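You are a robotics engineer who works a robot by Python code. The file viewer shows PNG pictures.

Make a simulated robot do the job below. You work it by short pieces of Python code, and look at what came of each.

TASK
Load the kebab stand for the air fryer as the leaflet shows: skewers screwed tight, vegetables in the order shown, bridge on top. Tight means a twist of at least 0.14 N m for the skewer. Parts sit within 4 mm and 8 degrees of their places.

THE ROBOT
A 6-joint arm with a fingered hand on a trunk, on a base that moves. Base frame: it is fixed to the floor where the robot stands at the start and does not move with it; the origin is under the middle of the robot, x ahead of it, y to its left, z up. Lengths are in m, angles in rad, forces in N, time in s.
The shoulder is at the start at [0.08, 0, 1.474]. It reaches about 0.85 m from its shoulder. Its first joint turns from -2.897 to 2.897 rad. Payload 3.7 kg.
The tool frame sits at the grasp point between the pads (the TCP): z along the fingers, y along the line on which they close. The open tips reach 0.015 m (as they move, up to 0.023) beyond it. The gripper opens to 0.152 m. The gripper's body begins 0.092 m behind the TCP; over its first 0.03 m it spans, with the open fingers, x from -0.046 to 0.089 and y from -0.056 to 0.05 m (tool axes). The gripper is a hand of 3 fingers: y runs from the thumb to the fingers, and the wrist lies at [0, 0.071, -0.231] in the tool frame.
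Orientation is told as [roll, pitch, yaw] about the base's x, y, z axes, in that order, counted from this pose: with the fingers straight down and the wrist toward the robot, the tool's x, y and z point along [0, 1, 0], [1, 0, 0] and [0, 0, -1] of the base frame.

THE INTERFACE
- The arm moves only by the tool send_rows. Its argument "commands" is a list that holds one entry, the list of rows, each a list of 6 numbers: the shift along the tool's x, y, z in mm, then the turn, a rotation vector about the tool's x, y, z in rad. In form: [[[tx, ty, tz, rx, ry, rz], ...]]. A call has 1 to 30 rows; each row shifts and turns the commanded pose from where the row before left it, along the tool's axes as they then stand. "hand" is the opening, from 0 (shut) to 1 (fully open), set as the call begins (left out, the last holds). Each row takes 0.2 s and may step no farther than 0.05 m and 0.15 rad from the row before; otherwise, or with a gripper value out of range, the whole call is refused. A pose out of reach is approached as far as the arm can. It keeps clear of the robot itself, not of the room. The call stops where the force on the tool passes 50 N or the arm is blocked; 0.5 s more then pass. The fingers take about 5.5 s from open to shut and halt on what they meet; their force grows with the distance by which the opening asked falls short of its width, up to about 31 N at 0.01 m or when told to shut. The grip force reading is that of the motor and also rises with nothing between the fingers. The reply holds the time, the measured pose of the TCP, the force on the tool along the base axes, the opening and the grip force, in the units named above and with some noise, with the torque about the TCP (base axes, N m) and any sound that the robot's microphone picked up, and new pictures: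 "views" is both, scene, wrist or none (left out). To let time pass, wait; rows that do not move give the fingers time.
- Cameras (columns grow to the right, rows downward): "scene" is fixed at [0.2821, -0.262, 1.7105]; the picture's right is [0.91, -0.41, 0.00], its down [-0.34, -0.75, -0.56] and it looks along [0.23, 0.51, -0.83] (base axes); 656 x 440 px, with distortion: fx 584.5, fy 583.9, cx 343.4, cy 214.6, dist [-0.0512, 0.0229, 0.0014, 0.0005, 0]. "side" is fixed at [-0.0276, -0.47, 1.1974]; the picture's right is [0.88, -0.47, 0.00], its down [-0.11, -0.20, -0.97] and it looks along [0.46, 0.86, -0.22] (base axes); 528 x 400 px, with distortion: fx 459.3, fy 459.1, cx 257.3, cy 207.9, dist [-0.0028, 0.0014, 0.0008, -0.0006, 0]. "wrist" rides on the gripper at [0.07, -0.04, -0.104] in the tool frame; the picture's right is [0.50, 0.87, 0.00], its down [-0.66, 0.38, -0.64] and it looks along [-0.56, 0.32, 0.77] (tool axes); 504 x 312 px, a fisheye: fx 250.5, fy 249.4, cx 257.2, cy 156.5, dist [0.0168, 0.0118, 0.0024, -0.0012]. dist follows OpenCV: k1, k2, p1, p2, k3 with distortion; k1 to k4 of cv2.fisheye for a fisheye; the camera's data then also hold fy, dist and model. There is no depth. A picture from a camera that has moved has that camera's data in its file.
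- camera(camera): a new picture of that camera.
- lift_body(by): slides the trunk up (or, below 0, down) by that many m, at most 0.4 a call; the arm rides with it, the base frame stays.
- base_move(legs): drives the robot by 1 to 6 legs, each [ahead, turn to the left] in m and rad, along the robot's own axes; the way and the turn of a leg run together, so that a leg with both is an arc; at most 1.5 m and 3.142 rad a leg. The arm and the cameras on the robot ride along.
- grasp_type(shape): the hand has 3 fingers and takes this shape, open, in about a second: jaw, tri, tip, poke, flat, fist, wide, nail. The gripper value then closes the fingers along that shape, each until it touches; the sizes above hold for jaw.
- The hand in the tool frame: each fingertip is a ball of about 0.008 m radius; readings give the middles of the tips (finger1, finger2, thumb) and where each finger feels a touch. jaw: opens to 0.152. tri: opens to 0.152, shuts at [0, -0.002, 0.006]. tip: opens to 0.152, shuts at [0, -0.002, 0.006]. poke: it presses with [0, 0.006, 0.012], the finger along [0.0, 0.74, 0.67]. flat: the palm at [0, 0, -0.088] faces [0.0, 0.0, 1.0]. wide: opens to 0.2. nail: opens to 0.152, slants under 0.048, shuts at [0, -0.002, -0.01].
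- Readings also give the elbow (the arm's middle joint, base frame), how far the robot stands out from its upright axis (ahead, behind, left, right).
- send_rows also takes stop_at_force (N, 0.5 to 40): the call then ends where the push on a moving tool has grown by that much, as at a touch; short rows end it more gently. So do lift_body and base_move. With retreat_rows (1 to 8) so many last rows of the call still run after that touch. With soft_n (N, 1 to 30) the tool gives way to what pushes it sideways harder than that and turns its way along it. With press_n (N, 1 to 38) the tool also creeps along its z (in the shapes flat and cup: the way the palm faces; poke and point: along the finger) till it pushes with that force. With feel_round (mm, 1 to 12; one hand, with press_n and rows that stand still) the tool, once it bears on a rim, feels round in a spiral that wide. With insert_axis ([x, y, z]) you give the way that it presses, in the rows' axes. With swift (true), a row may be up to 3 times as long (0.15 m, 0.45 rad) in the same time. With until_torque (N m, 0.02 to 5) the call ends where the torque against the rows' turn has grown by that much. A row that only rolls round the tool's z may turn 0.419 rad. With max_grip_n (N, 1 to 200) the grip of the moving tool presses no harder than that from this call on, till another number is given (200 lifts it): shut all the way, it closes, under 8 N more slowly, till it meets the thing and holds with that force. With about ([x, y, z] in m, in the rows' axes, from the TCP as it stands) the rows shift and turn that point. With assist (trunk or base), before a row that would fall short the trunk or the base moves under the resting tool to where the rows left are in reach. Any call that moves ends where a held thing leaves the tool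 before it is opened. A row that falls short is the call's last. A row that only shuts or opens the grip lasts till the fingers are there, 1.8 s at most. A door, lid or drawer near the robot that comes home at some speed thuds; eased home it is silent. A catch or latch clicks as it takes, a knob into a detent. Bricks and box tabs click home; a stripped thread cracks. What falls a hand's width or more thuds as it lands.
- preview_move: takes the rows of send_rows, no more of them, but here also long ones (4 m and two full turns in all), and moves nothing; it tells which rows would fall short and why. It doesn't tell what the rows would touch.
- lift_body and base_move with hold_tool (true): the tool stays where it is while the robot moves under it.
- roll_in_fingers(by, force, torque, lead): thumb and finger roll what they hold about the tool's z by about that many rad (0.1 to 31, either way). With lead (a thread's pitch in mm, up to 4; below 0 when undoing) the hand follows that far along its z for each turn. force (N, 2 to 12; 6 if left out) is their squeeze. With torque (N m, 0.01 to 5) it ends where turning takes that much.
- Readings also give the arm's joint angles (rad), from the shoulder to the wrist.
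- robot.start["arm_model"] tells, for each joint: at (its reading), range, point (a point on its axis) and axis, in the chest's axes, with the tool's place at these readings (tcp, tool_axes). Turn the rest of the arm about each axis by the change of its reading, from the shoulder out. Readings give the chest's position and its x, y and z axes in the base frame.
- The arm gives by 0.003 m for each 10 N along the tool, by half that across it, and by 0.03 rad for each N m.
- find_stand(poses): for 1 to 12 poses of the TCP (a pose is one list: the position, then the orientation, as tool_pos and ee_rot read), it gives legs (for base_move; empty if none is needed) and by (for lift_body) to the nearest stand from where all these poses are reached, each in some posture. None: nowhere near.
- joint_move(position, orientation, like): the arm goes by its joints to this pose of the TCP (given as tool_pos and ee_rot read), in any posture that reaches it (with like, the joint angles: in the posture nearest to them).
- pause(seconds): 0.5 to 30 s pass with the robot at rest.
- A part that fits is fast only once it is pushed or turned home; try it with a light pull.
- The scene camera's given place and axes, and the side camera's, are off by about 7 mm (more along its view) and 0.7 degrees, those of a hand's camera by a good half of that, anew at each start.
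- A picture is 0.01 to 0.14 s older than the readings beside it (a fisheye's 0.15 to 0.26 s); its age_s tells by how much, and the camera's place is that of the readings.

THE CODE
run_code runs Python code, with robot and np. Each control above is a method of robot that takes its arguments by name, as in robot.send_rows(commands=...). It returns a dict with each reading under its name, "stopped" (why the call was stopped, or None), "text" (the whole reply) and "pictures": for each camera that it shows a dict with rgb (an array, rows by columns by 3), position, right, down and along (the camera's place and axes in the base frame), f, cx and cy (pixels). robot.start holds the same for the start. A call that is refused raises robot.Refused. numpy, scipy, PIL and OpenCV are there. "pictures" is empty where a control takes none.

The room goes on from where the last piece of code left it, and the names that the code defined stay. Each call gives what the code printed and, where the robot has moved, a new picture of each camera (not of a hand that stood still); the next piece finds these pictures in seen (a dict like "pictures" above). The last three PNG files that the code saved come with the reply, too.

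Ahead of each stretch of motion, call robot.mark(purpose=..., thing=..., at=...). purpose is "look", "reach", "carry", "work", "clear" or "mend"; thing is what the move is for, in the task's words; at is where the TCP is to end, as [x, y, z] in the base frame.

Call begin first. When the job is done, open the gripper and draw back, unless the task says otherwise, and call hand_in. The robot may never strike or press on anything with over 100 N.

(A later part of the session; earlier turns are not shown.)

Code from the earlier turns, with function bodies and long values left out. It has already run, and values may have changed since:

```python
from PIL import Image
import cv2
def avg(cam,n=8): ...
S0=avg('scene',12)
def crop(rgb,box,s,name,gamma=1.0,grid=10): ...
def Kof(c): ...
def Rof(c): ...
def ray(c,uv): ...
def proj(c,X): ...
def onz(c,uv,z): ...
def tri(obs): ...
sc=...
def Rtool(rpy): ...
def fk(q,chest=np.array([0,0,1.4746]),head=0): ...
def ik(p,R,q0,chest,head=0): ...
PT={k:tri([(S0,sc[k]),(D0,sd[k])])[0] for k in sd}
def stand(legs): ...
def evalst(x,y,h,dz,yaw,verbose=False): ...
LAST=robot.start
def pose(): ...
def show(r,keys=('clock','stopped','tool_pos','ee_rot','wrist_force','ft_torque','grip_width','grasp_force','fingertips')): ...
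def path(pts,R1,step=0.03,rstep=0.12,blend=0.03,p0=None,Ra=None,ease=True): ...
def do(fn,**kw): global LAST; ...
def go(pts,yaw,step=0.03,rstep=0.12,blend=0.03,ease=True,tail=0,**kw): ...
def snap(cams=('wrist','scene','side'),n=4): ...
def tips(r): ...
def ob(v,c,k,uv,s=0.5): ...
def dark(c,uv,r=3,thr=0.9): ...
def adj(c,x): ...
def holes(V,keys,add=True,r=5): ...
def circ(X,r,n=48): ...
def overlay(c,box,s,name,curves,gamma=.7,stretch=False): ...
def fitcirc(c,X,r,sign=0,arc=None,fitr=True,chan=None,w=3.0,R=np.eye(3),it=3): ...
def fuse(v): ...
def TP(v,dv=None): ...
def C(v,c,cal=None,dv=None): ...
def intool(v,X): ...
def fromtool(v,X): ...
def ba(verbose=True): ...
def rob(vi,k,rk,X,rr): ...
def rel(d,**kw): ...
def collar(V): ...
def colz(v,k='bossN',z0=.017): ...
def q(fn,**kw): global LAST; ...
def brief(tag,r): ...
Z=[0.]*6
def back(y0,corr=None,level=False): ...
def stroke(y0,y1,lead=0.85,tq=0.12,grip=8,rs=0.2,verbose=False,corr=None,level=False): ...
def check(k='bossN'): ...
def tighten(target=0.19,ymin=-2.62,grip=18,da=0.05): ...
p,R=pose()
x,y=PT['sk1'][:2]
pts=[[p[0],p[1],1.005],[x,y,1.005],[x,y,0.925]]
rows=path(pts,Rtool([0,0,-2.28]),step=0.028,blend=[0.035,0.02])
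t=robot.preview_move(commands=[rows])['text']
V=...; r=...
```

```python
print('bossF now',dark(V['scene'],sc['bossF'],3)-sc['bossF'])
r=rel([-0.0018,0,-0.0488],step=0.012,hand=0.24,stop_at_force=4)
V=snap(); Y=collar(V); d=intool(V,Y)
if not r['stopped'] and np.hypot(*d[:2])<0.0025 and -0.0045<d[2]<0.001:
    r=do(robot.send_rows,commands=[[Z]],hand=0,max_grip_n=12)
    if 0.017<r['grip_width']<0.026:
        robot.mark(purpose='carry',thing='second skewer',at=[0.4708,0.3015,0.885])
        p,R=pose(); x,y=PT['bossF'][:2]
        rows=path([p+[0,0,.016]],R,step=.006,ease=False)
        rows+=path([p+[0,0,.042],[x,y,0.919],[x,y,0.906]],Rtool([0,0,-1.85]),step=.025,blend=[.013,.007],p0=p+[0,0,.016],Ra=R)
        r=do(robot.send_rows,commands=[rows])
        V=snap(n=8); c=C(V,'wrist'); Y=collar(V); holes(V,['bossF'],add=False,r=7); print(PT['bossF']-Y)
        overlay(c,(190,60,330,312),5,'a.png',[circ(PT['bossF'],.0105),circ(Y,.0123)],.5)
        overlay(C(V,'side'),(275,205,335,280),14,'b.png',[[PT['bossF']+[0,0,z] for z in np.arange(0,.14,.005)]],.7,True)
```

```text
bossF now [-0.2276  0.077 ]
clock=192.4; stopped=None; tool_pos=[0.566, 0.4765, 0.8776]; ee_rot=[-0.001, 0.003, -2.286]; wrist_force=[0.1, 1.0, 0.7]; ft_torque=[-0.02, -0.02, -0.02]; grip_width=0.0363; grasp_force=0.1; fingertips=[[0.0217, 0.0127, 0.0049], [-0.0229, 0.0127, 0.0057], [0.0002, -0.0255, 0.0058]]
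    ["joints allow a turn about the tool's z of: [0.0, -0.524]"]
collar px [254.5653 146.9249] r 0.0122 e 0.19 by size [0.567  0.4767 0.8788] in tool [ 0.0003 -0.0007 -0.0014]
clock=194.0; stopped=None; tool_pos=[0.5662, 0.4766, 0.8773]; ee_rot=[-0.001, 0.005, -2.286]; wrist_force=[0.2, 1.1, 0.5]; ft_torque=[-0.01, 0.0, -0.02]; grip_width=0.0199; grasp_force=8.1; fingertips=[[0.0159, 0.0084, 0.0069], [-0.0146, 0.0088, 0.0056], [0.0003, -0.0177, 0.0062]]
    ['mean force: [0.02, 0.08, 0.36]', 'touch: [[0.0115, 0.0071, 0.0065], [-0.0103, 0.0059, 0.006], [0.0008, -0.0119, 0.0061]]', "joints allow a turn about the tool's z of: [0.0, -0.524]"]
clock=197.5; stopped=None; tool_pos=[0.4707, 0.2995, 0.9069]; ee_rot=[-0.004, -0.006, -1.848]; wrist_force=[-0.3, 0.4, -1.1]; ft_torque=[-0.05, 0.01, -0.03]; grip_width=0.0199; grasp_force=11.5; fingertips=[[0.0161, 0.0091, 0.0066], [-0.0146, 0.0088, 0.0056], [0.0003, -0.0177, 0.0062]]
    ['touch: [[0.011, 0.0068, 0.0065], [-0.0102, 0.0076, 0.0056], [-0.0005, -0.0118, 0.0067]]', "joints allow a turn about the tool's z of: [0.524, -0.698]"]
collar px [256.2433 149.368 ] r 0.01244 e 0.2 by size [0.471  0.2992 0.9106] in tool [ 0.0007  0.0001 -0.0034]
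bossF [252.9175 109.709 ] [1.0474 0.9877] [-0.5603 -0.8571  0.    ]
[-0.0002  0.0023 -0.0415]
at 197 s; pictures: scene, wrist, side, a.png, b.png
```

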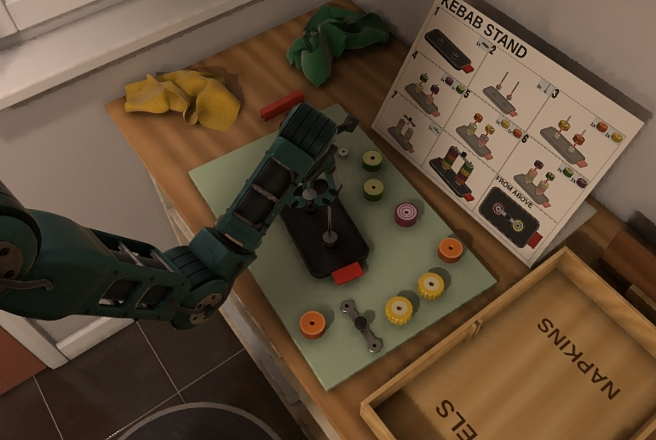

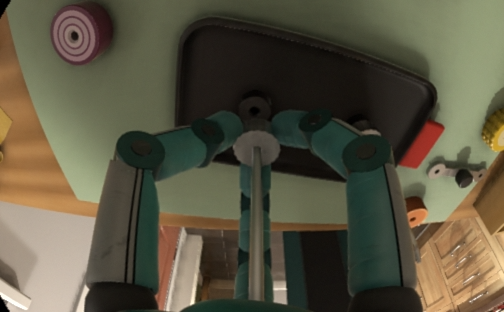

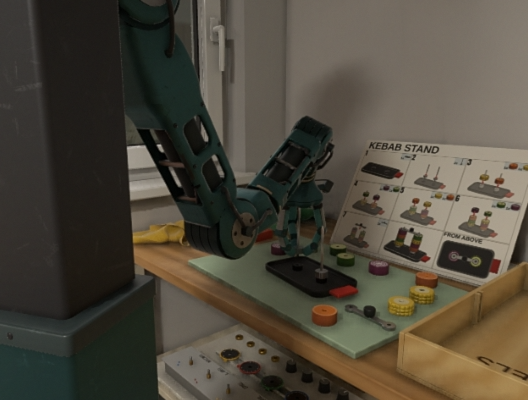

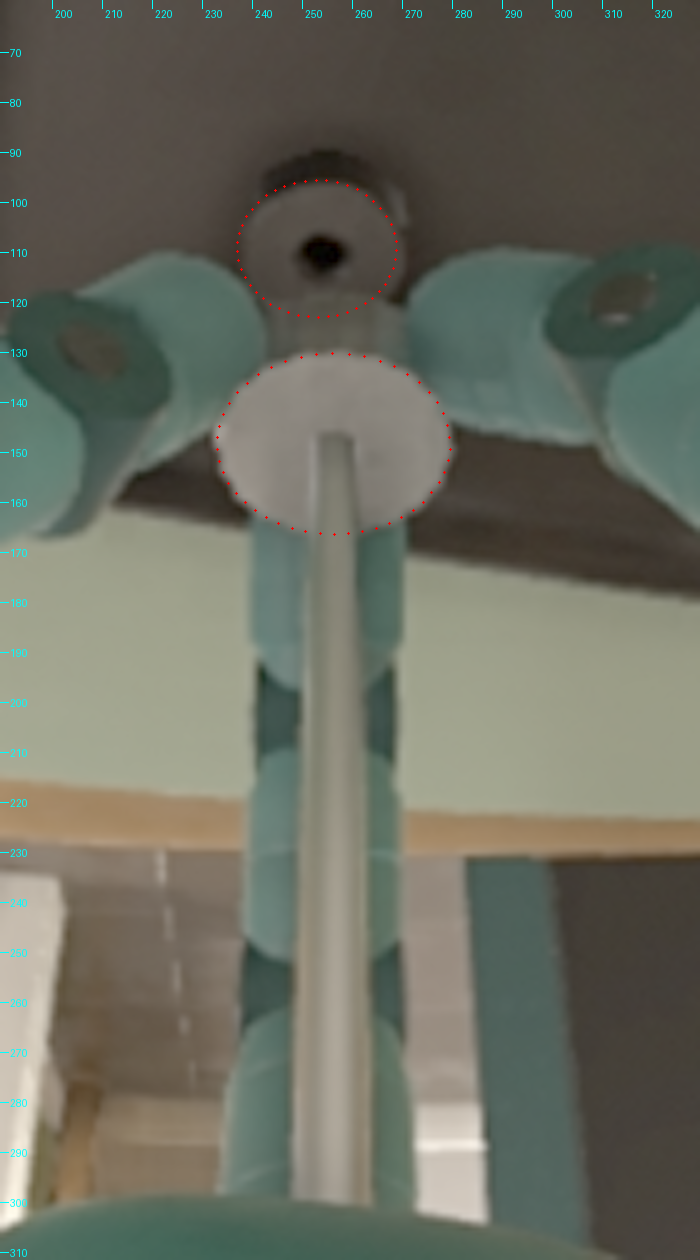

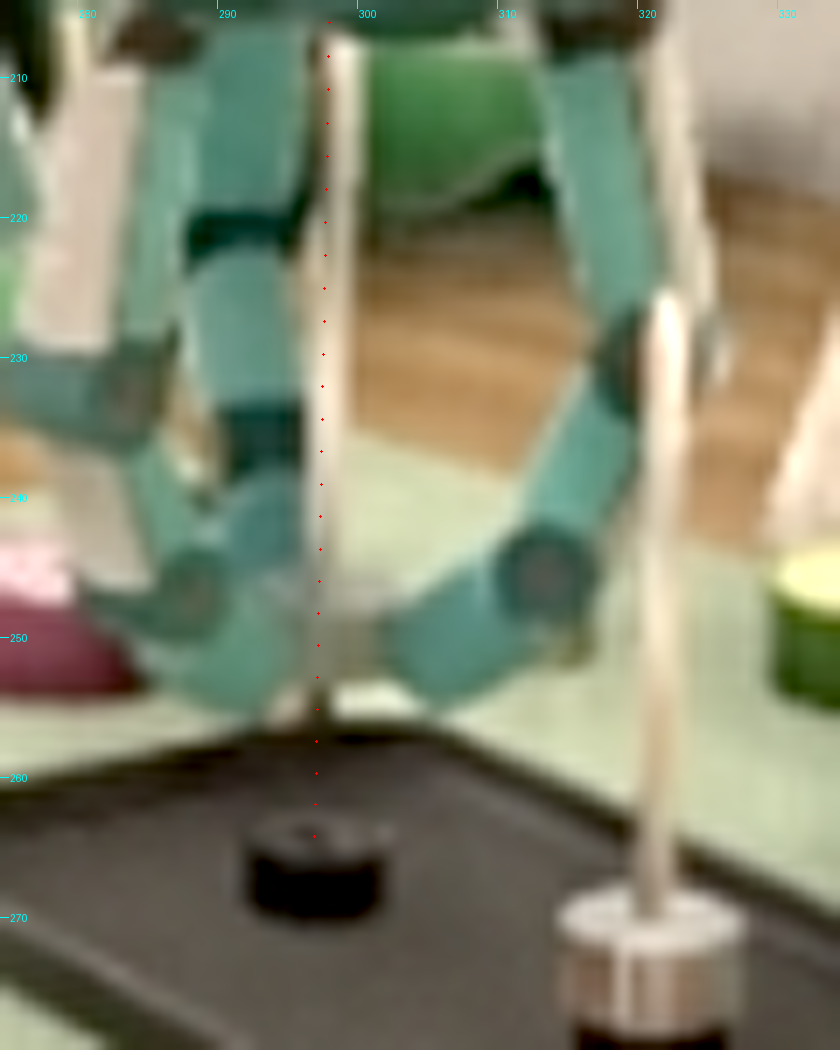

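```python
p,R=pose(); d=np.array([-0.0004,0.0014,0]); R1=Rtool([-0.002,-0.003,-1.848])
rows=path([p+d+[0,0,-.016]],R1,step=.004,ease=False)+[[0,0,1.0,0,0,0]]*11
r=do(robot.send_rows,commands=[rows],stop_at_force=3)
V=snap(n=8); c=C(V,'wrist'); Y=collar(V); print(Y-PT['bossF'],colz(V,'bossF',.018))
overlay(c,(190,60,330,312),5,'a.png',[circ(PT['bossF'],.0105),circ(Y,.0123)],.5)
overlay(C(V,'side'),(275,205,335,280),14,'b.png',[[PT['bossF']+[0,0,z] for z in np.arange(0,.14,.004)]],.7,True)
```

```text
clock=200.4; stopped=stopped in row 12: the force on the tool changed by as much as was asked; the commanded pose now lies on the row's line, as far along as the tool got; tool_pos=[0.4715, 0.3005, 0.8848]; ee_rot=[-0.002, 0.0, -1.849]; wrist_force=[-1.6, -1.7, -0.6]; ft_torque=[-0.03, 0.01, 0.0]; grip_width=0.0196; grasp_force=10.2; fingertips=[[0.0161, 0.0091, 0.0066], [-0.0146, 0.0088, 0.0056], [0.0004, -0.0165, 0.0067]]
    ['touch: [[0.0119, 0.0066, 0.0061], [-0.0099, 0.0069, 0.0061], [0.0002, -0.0118, 0.0055]]', "joints allow a turn about the tool's z of: [0.524, -0.698]", "stopped in row 12: the force on the tool changed by as much as was asked; the commanded pose now lies on the row's line, as far along as the tool got"]
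collar px [256.5949 149.6096] r 0.01236 e 0.18 by size [0.4713 0.3009 0.8879] in tool [ 0.0002  0.0006 -0.0028]
[ 0.0005 -0.0007  0.0188] (array([-0.0289,  0.0099, 17.4323]), np.float64(0.10893818871946584))
at 200 s; pictures: scene, wrist, side, a.png, b.png
```

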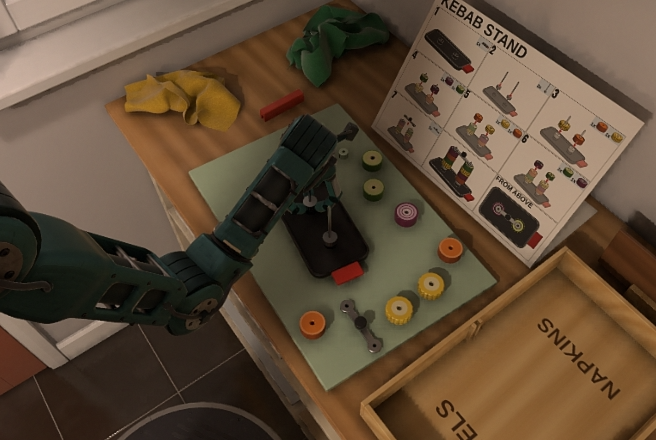

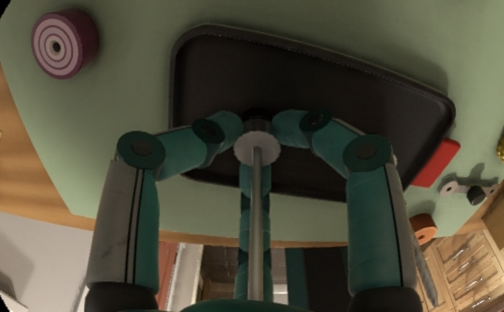

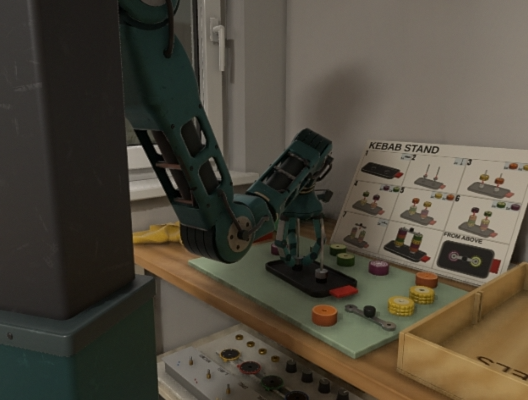

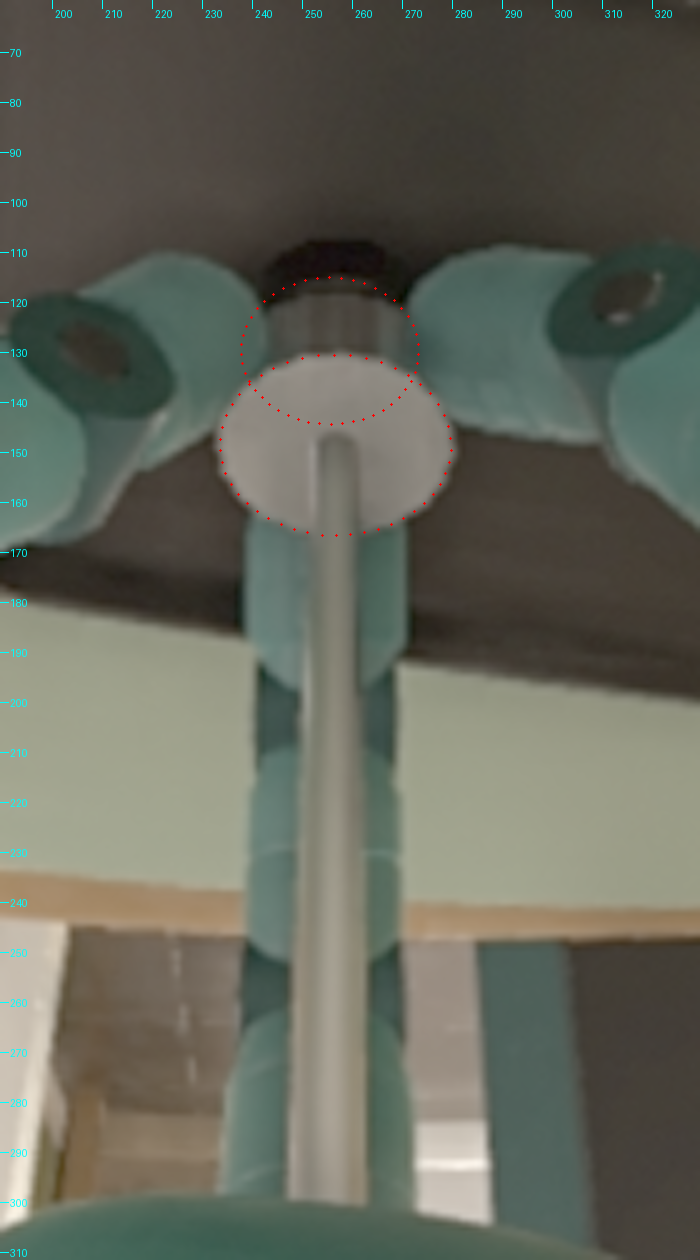

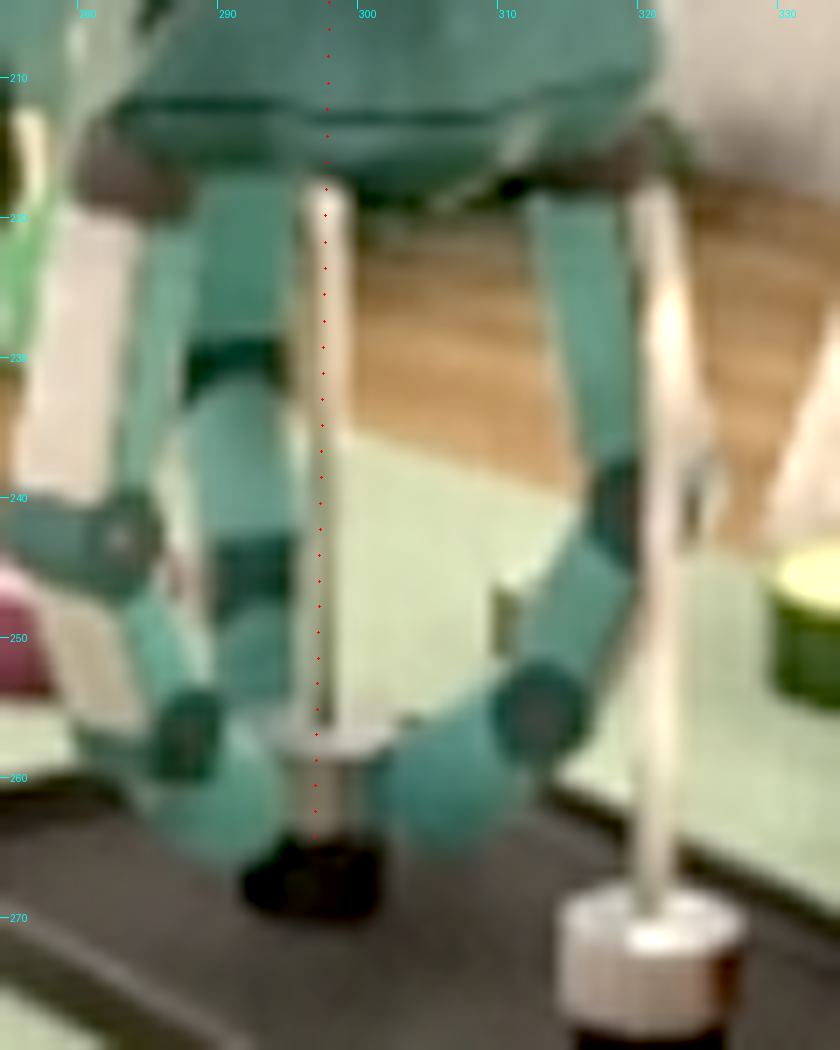

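```python
robot.mark(purpose='work',thing='second skewer',at=[0.4708,0.3015,0.880])
r=stroke(None,-2.4,lead=1.25,verbose=True)
for i in range(6):
    if r['stopped']: break
    r=stroke(-1.12,-2.4,lead=1.25)
V=check('bossF')
```

```text
turn 201.5 [0.472, 0.3009, 0.8845] [0.0, -0.001, -2.398] F [-1.2, -3.2, -0.9] T [0.01, 0.02, 0.05] w 0.0198 12.3  
open 202.8 [0.4719, 0.304, 0.8841] [0.002, -0.001, -2.396] F [-0.1, 0.1, 0.4] T [0.01, 0.01, 0.01] w 0.0296 0.1  ['mean force: [-0.85, -1.21, 0.1]']
turn 207.0 [0.473, 0.3026, 0.8841] [-0.002, 0.009, -2.4] F [2.2, -1.6, 0.8] T [-0.03, -0.01, 0.0] w 0.0208 8.2  
turn 213.1 [0.4739, 0.3024, 0.8849] [-0.003, 0.003, -2.408] F [1.4, -2.2, 0.2] T [-0.02, -0.04, 0.04] w 0.0192 8.0  
turn 218.4 [0.4731, 0.3017, 0.8846] [0.002, 0.004, -2.4] F [2.8, -2.2, 0.4] T [-0.04, 0.0, 0.05] w 0.0188 7.2  
turn 223.9 [0.4721, 0.3022, 0.8844] [0.001, 0.0, -2.403] F [0.6, -1.7, 0.3] T [0.01, 0.03, 0.0] w 0.0208 5.7  
turn 229.5 [0.4722, 0.3026, 0.8839] [0.004, 0.003, -2.407] F [2.6, -0.7, 0.2] T [-0.02, -0.02, 0.01] w 0.0189 7.7  
turn 235.3 [0.4716, 0.3006, 0.8856] [0.002, 0.004, -2.4] F [1.6, -0.5, 0.4] T [0.0, 0.05, 0.01] w 0.0208 8.1  
collar px [257.8936 146.7469] r 0.01215 e 0.11 by size [0.4708 0.3006 0.8855] in tool [ 0.001   0.0009 -0.0009]
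(array([ 0.0697, -0.0239, 16.2218]), np.float64(0.09887256570566087))
at 237 s; pictures: scene, wrist, side, a.png, b.png
```

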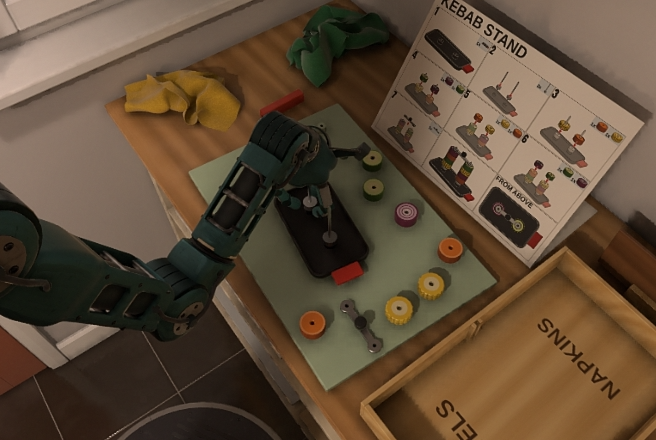

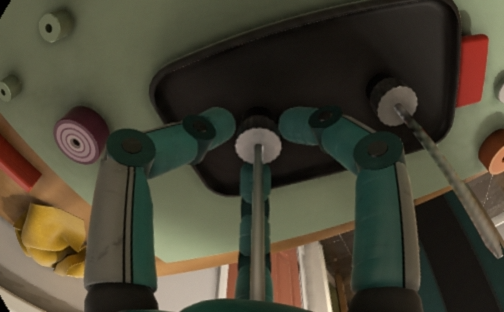

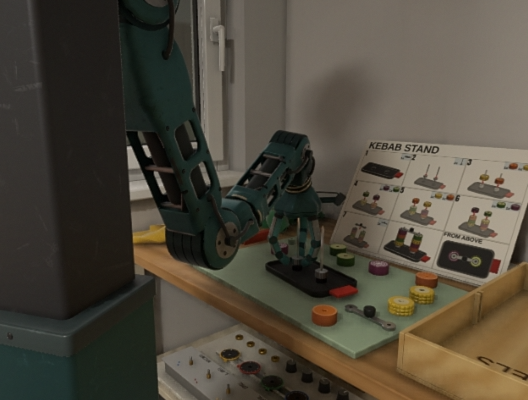

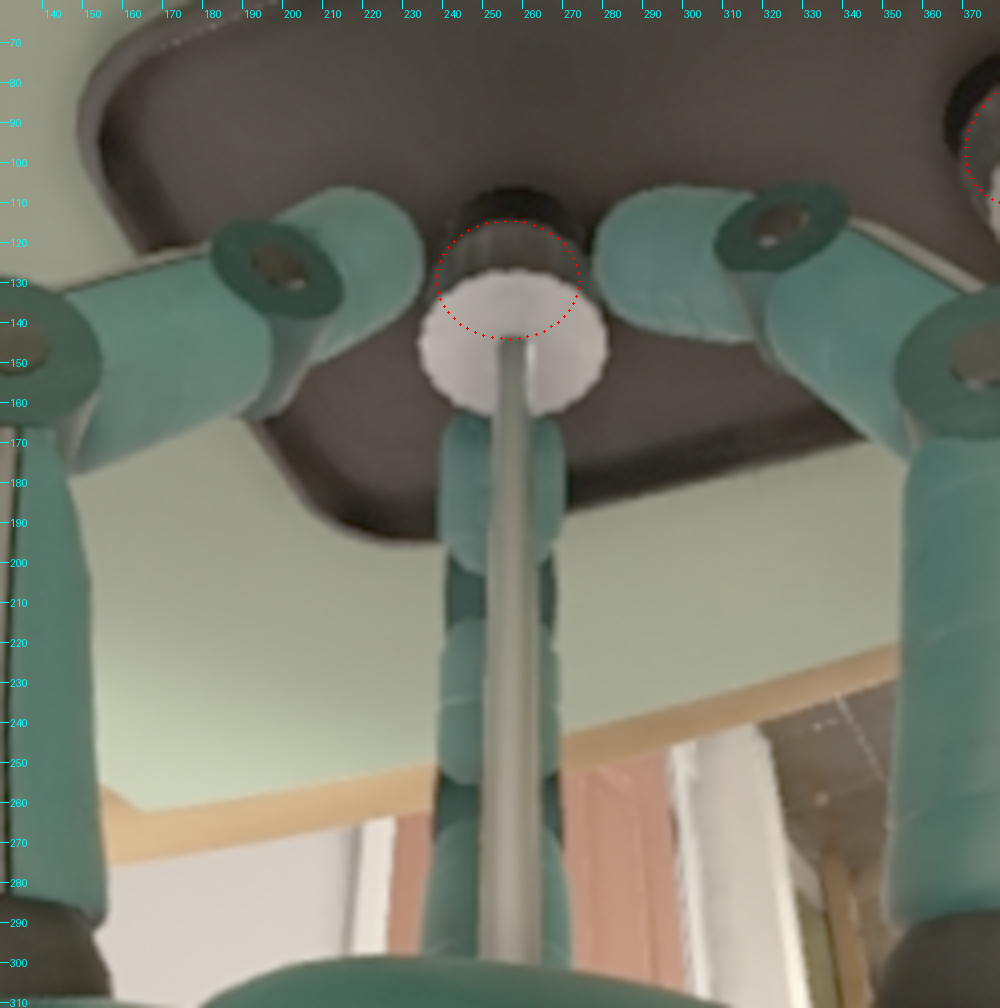

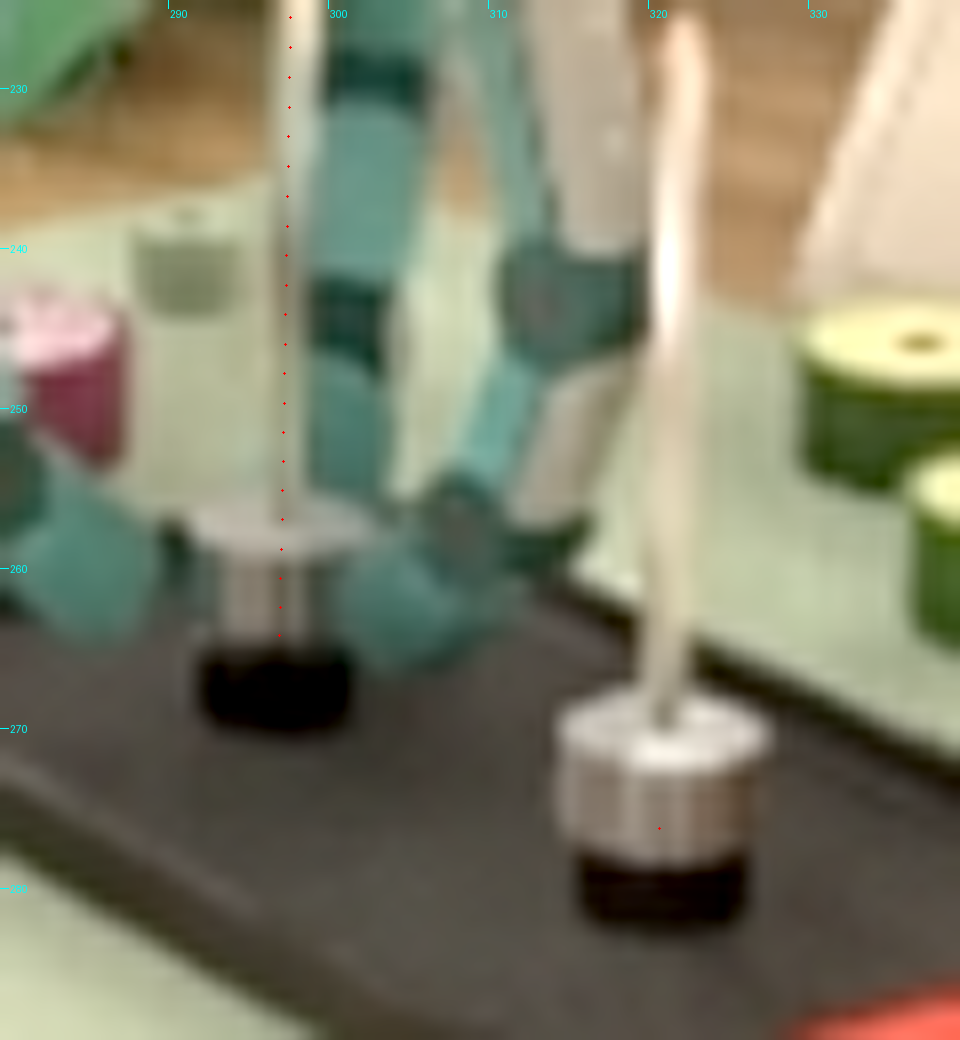

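```python
corr=(-1.4,-0.5,-1.3)
for i in range(16):
    r=stroke(-1.12,-2.4,lead=1.25,corr=corr,rs=0.2 if i<11 else 0.13,tq=0.11); corr=None
    if r['stopped']: break
    if i%4==3:
        V=snap(('wrist',),2); Y=collar(V); d=(Y-TP(V)[0]-[0,0,.002])*1000; d[:2]*=0.5
        if np.abs(d).max()>0.5: corr=tuple(np.clip(d,-1.2,1.2))
print(i)
V=check('bossF')
```

```text
turn 241.1 [0.4713, 0.3045, 0.8838] [0.004, 0.003, -2.407] F [3.1, 0.7, 0.6] T [0.01, 0.01, -0.01] w 0.0212 7.9  
turn 246.5 [0.4717, 0.3024, 0.8841] [0.002, 0.006, -2.401] F [3.1, -1.1, -0.2] T [0.01, -0.06, 0.01] w 0.0218 7.9  
turn 252.2 [0.4719, 0.3024, 0.8836] [-0.003, 0.003, -2.402] F [2.4, -1.2, 0.7] T [-0.04, -0.01, 0.04] w 0.0207 8.0  
turn 257.9 [0.4704, 0.3031, 0.8827] [-0.001, 0.004, -2.406] F [2.5, -0.4, 0.3] T [-0.01, 0.01, 0.04] w 0.022 7.9  
collar px [256.7613 147.0951] r 0.01224 e 0.12 by size [0.4707 0.3008 0.886 ] in tool [ 0.001   0.0002 -0.0017]
turn 264.0 [0.4705, 0.3022, 0.8834] [-0.001, 0.005, -2.406] F [1.2, -0.8, -0.6] T [0.02, 0.0, 0.02] w 0.0194 8.5  
turn 269.3 [0.4711, 0.3018, 0.8843] [-0.001, 0.003, -2.401] F [3.3, 0.1, 0.0] T [-0.03, 0.0, 0.03] w 0.0207 7.8  
turn 275.1 [0.4704, 0.3024, 0.8836] [-0.002, 0.002, -2.408] F [1.9, -0.9, 0.2] T [-0.01, -0.03, 0.03] w 0.0207 7.6  
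turn 281.2 [0.47, 0.3014, 0.884] [0.004, 0.001, -2.401] F [1.7, -1.7, -2.5] T [-0.01, -0.01, 0.01] w 0.0208 6.1  
collar px [255.9355 147.0481] r 0.01214 e 0.2 by size [0.4706 0.3011 0.8841] in tool [ 0.0003  0.0001 -0.0009]
turn 287.8 [0.4701, 0.3015, 0.8813] [0.003, 0.004, -2.4] F [2.3, 1.2, -1.0] T [0.02, 0.02, 0.0] w 0.0217 8.5  
turn 293.4 [0.4713, 0.3007, 0.8827] [0.004, 0.003, -2.397] F [0.5, -0.1, -0.3] T [0.01, 0.01, 0.02] w 0.021 5.7  
turn 299.1 [0.4709, 0.301, 0.8826] [-0.003, 0.005, -2.404] F [2.4, -0.6, -0.6] T [-0.02, -0.02, 0.04] w 0.0221 8.1  
turn 305.6 [0.4703, 0.3022, 0.8821] [-0.002, -0.001, -2.4] F [2.0, -0.5, 0.0] T [0.0, -0.02, 0.07] w 0.022 8.0  
collar px [257.5039 146.3506] r 0.01215 e 0.11 by size [0.4699 0.3012 0.884 ] in tool [ 0.0011  0.0006 -0.0009]
turn 312.4 [0.47, 0.3018, 0.8819] [0.001, -0.002, -2.4] F [0.1, -0.1, 1.1] T [0.01, 0.03, -0.03] w 0.0215 8.1  
turn 318.7 [0.4707, 0.2998, 0.8815] [-0.006, 0.005, -1.73] F [-0.4, 0.0, 0.2] T [-0.01, 0.02, 0.01] w 0.0216 8.1 stopped in row 6: the torque grew by the amount asked; the commanded pose is now the measured one 
13
collar px [254.5059 149.8177] r 0.01225 e 0.2 by size [0.4694 0.3006 0.8833] in tool [-0.0012  0.0001 -0.0018]
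(array([-0.9381,  0.319 , 11.5812]), np.float64(0.0891514823664399))
at 319 s; pictures: scene, wrist, side, a.png, b.png
```

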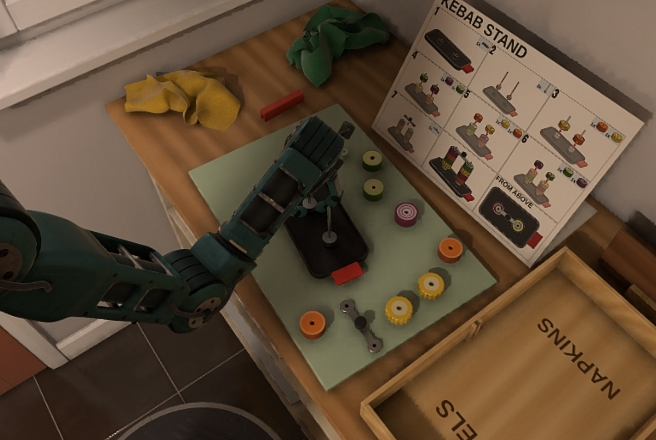

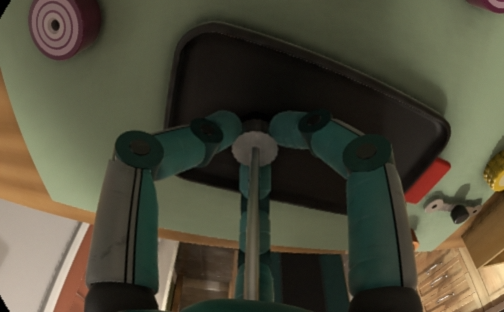

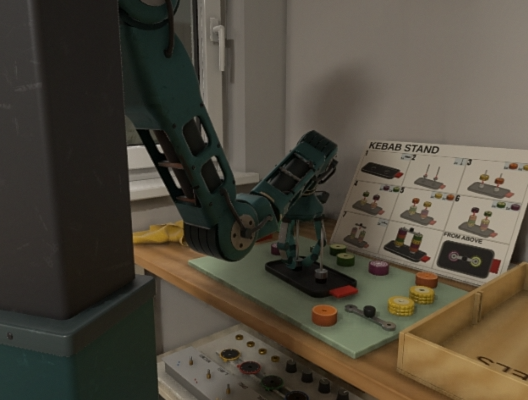

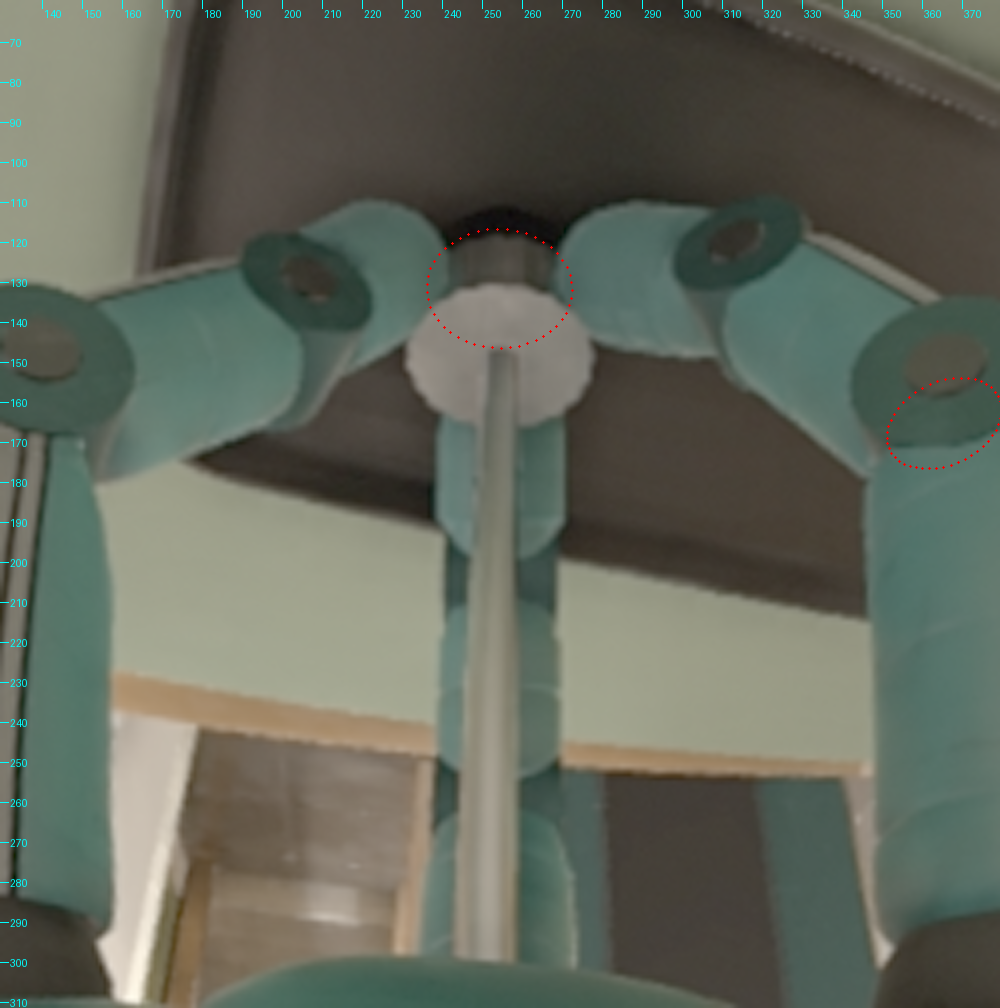

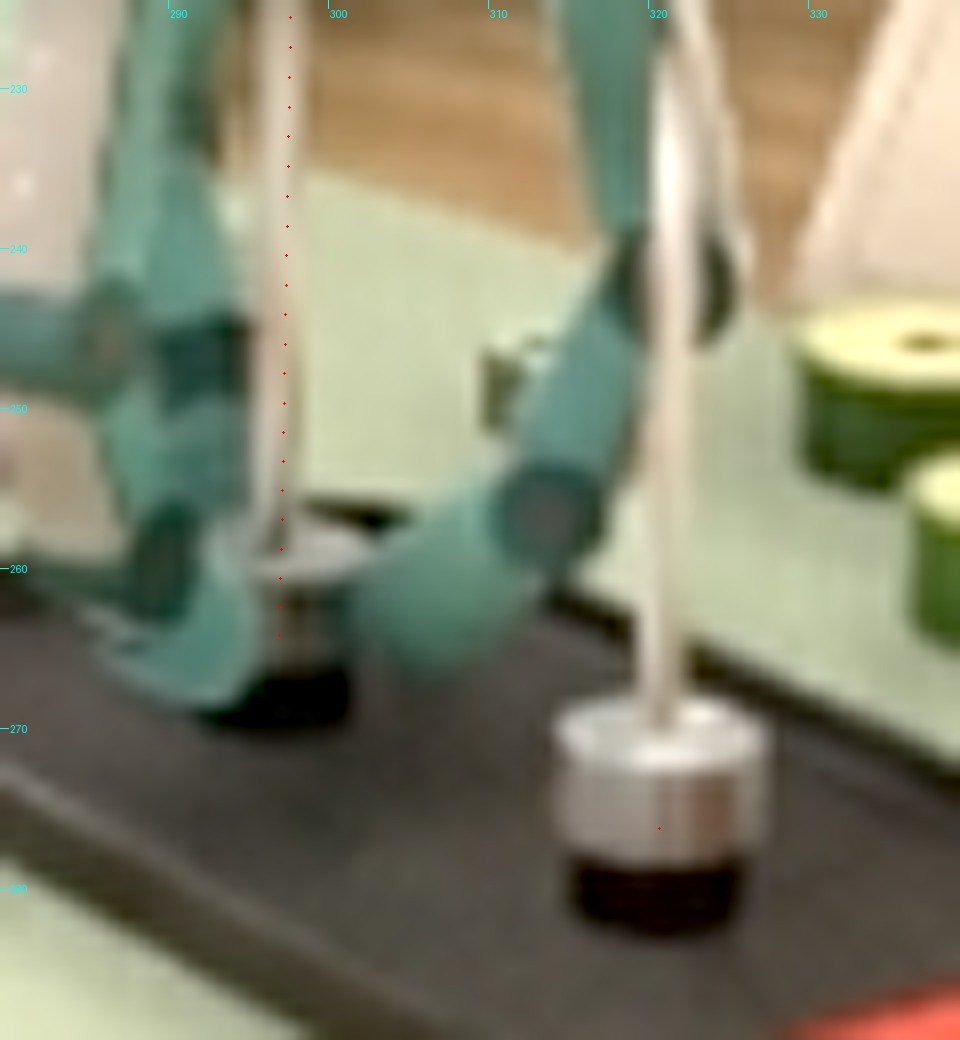

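```python
r=tighten(0.185,-2.4,18,0.045)
for k in range(3):
    T=[LAST['ft_torque'][2]]
    for i in range(2): r=q(robot.send_rows,commands=[[Z]]); T.append(r['ft_torque'][2])
    print(T)
    if np.mean(T)>=0.195: break
    r=q(robot.send_rows,commands=[[[0,0,0,0,0,0.016]]*2]); brief('t',r)
V=check('bossF')
```

```text
grip 319.4 [0.4708, 0.2999, 0.8812] [-0.005, 0.003, -1.732] F [0.5, 0.6, 0.8] T [0.0, -0.03, 0.05] w 0.0223 12.7  ['mean force: [-0.72, 0.59, -0.11]']
t 320.4 [0.4706, 0.3, 0.8812] [-0.006, 0.005, -1.769] F [1.6, 0.1, -0.4] T [0.0, -0.01, 0.14] w 0.0221 18.5  
t 322.1 [0.4706, 0.2998, 0.8813] [-0.004, 0.003, -1.813] F [-0.2, -0.5, -0.1] T [0.0, -0.02, 0.15] w 0.0218 18.1  
t 323.0 [0.4707, 0.2998, 0.8814] [-0.007, 0.002, -1.861] F [-1.5, -0.8, -2.6] T [0.0, -0.03, 0.19] w 0.0218 17.5  
[0.19, 0.24, 0.19]
collar px [254.9554 150.0487] r 0.01224 e 0.21 by size [0.469  0.3003 0.8827] in tool [-0.0012  0.0004 -0.0017]
(array([-0.6113,  0.2083, 12.1305]), np.float64(0.10567006162789779))
at 324 s; pictures: scene, wrist, side, a.png, b.png
```

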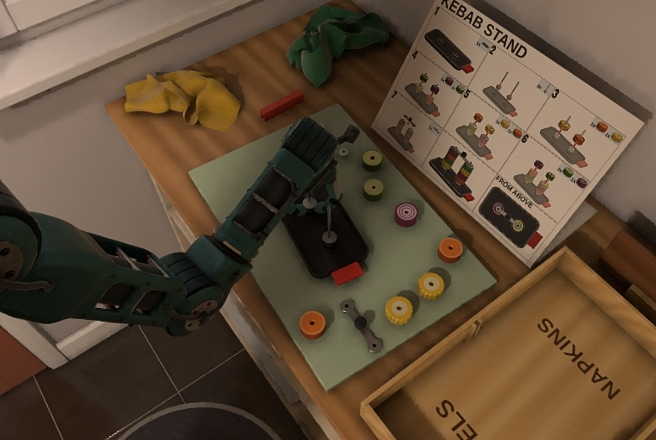

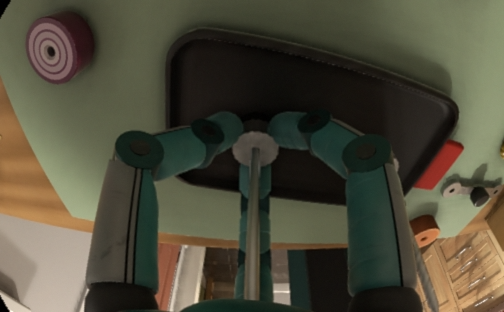

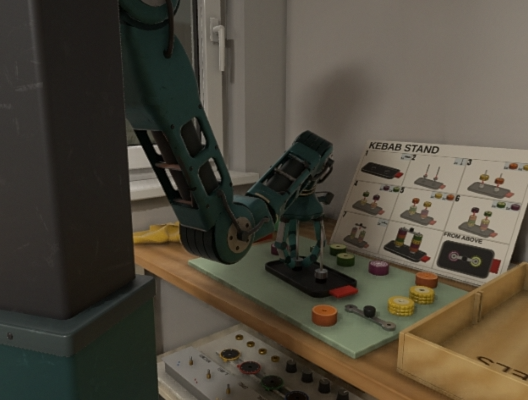

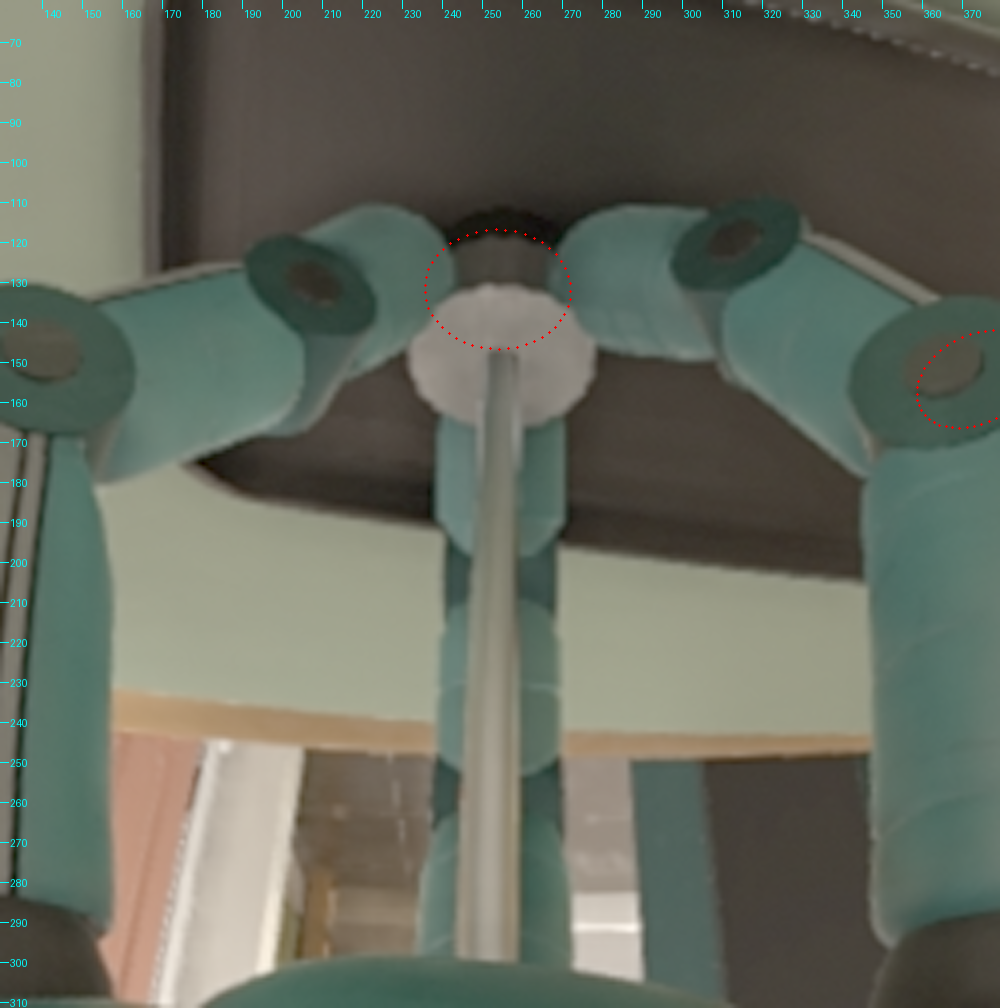

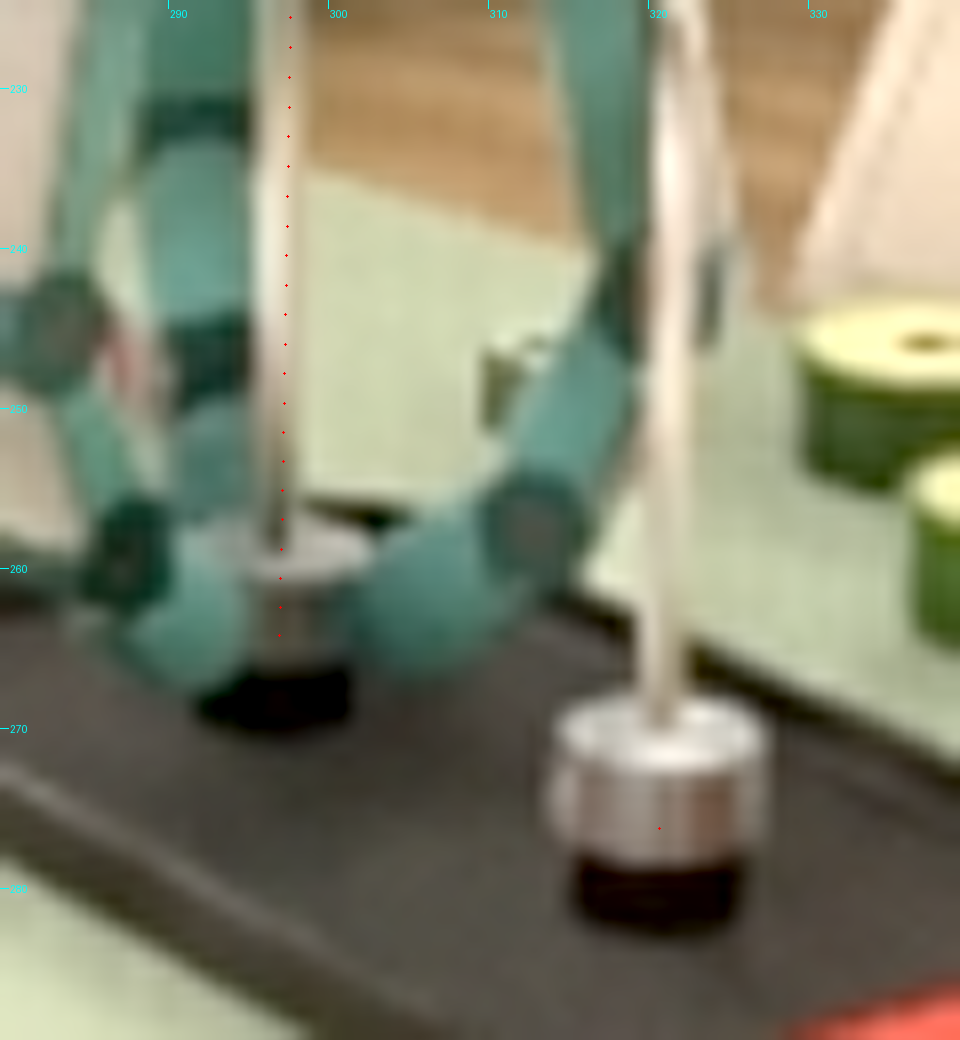

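```python
src=np.float32([[446,-12],[644,123],[530,267],[371,126]]); dst=np.float32([[0,0],[1400,0],[1400,1000],[0,1000]])
a=cv2.warpPerspective(S0['rgbf'].astype(np.float32),cv2.getPerspectiveTransform(src,dst),(1400,1000),flags=cv2.INTER_LANCZOS4)
Image.fromarray((np.clip(a/190,0,1)**.8*255).astype(np.uint8)).save('leaf.png')
robot.mark(purpose='clear',thing='second skewer',at=[0.4705,0.3,0.881])
r=q(robot.send_rows,commands=[[Z]],hand=0.22); brief('open',r)
x,y=PT['caB'][:2]
robot.mark(purpose='reach',thing='carrot slice',at=[x,y,0.870])
p,R=pose()
rows=path([[p[0],p[1],1.012],[x,y,0.99],[x,y,0.905]],Rtool([0,0,-2.45]),step=0.028,blend=[0.025,0.05])
t=robot.preview_move(commands=[rows])['text']; print(len(rows),t)
if t.startswith('every'):
    r=do(robot.send_rows,commands=[rows],hand=0.36); print(r['joint angles'],r['chest position'])
    V=snap(); c=C(V,'wrist'); X,rr,e=fitcirc(c,PT['caB'],.0195,-1,chan=[1,0.3,0],w=5); print(X-PT['caB'],rr,e,X-TP(V)[0])
    holes(V,['caB','coB','onB'],add=False,r=9)
    overlay(c,(130,40,380,240),5,'a.png',[circ(X,rr),[X]],.7)
    overlay(C(V,'side'),(275,205,335,290),12,'b.png',[[PT[k]+[0,0,z] for z in np.arange(0,.106,.015)] for k in('bossF','bossN')],.7,True)
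```

```text
open 326.2 [0.4698, 0.2998, 0.8814] [-0.007, 0.002, -1.866] F [0.4, 0.2, -2.0] T [0.0, 0.05, 0.0] w 0.033 0.0  ['mean force: [-0.26, -0.21, -1.06]']
18 every row is in reach
fingertips at the last pose, as now bent (base frame): [[0.659, 0.1, 0.9], [0.633, 0.133, 0.9], [0.675, 0.14, 0.9]]
clock=330.2; stopped=None; tool_pos=[0.6563, 0.124, 0.9055]; ee_rot=[0.001, 0.002, -2.452]; wrist_force=[-0.3, 0.6, -0.8]; ft_torque=[0.01, 0.02, 0.02]; grip_width=0.054; grasp_force=0.0; fingertips=[[0.0312, 0.0183, 0.0069], [-0.0311, 0.0188, 0.0065], [0.0007, -0.0351, 0.006]]
    ["joints allow a turn about the tool's z of: [0.349, -1.047]"]
[0.771, 0.71, 0.0, 1.155, 0.443, -1.321, 2.447] [0.033, 0.0309, 1.3306]
[0.0018 0.0003 0.    ] 0.01964855790909722 0.11523632054217361 [ 0.0008 -0.0001 -0.0329]
caB [257.0986 116.322 ] [-0.5995 -2.2848] [ 1.7525 -0.2228  0.    ]
coB [341.1882 166.4938] [-2.3426 -2.1784] [3.0055 1.542  0.    ]
onB [163.9949 183.7422] [-0.8965 -3.1758] [ 3.5661 -1.5186  0.    ]
at 330 s; pictures: scene, wrist, side, leaf.png, a.png, b.png
```

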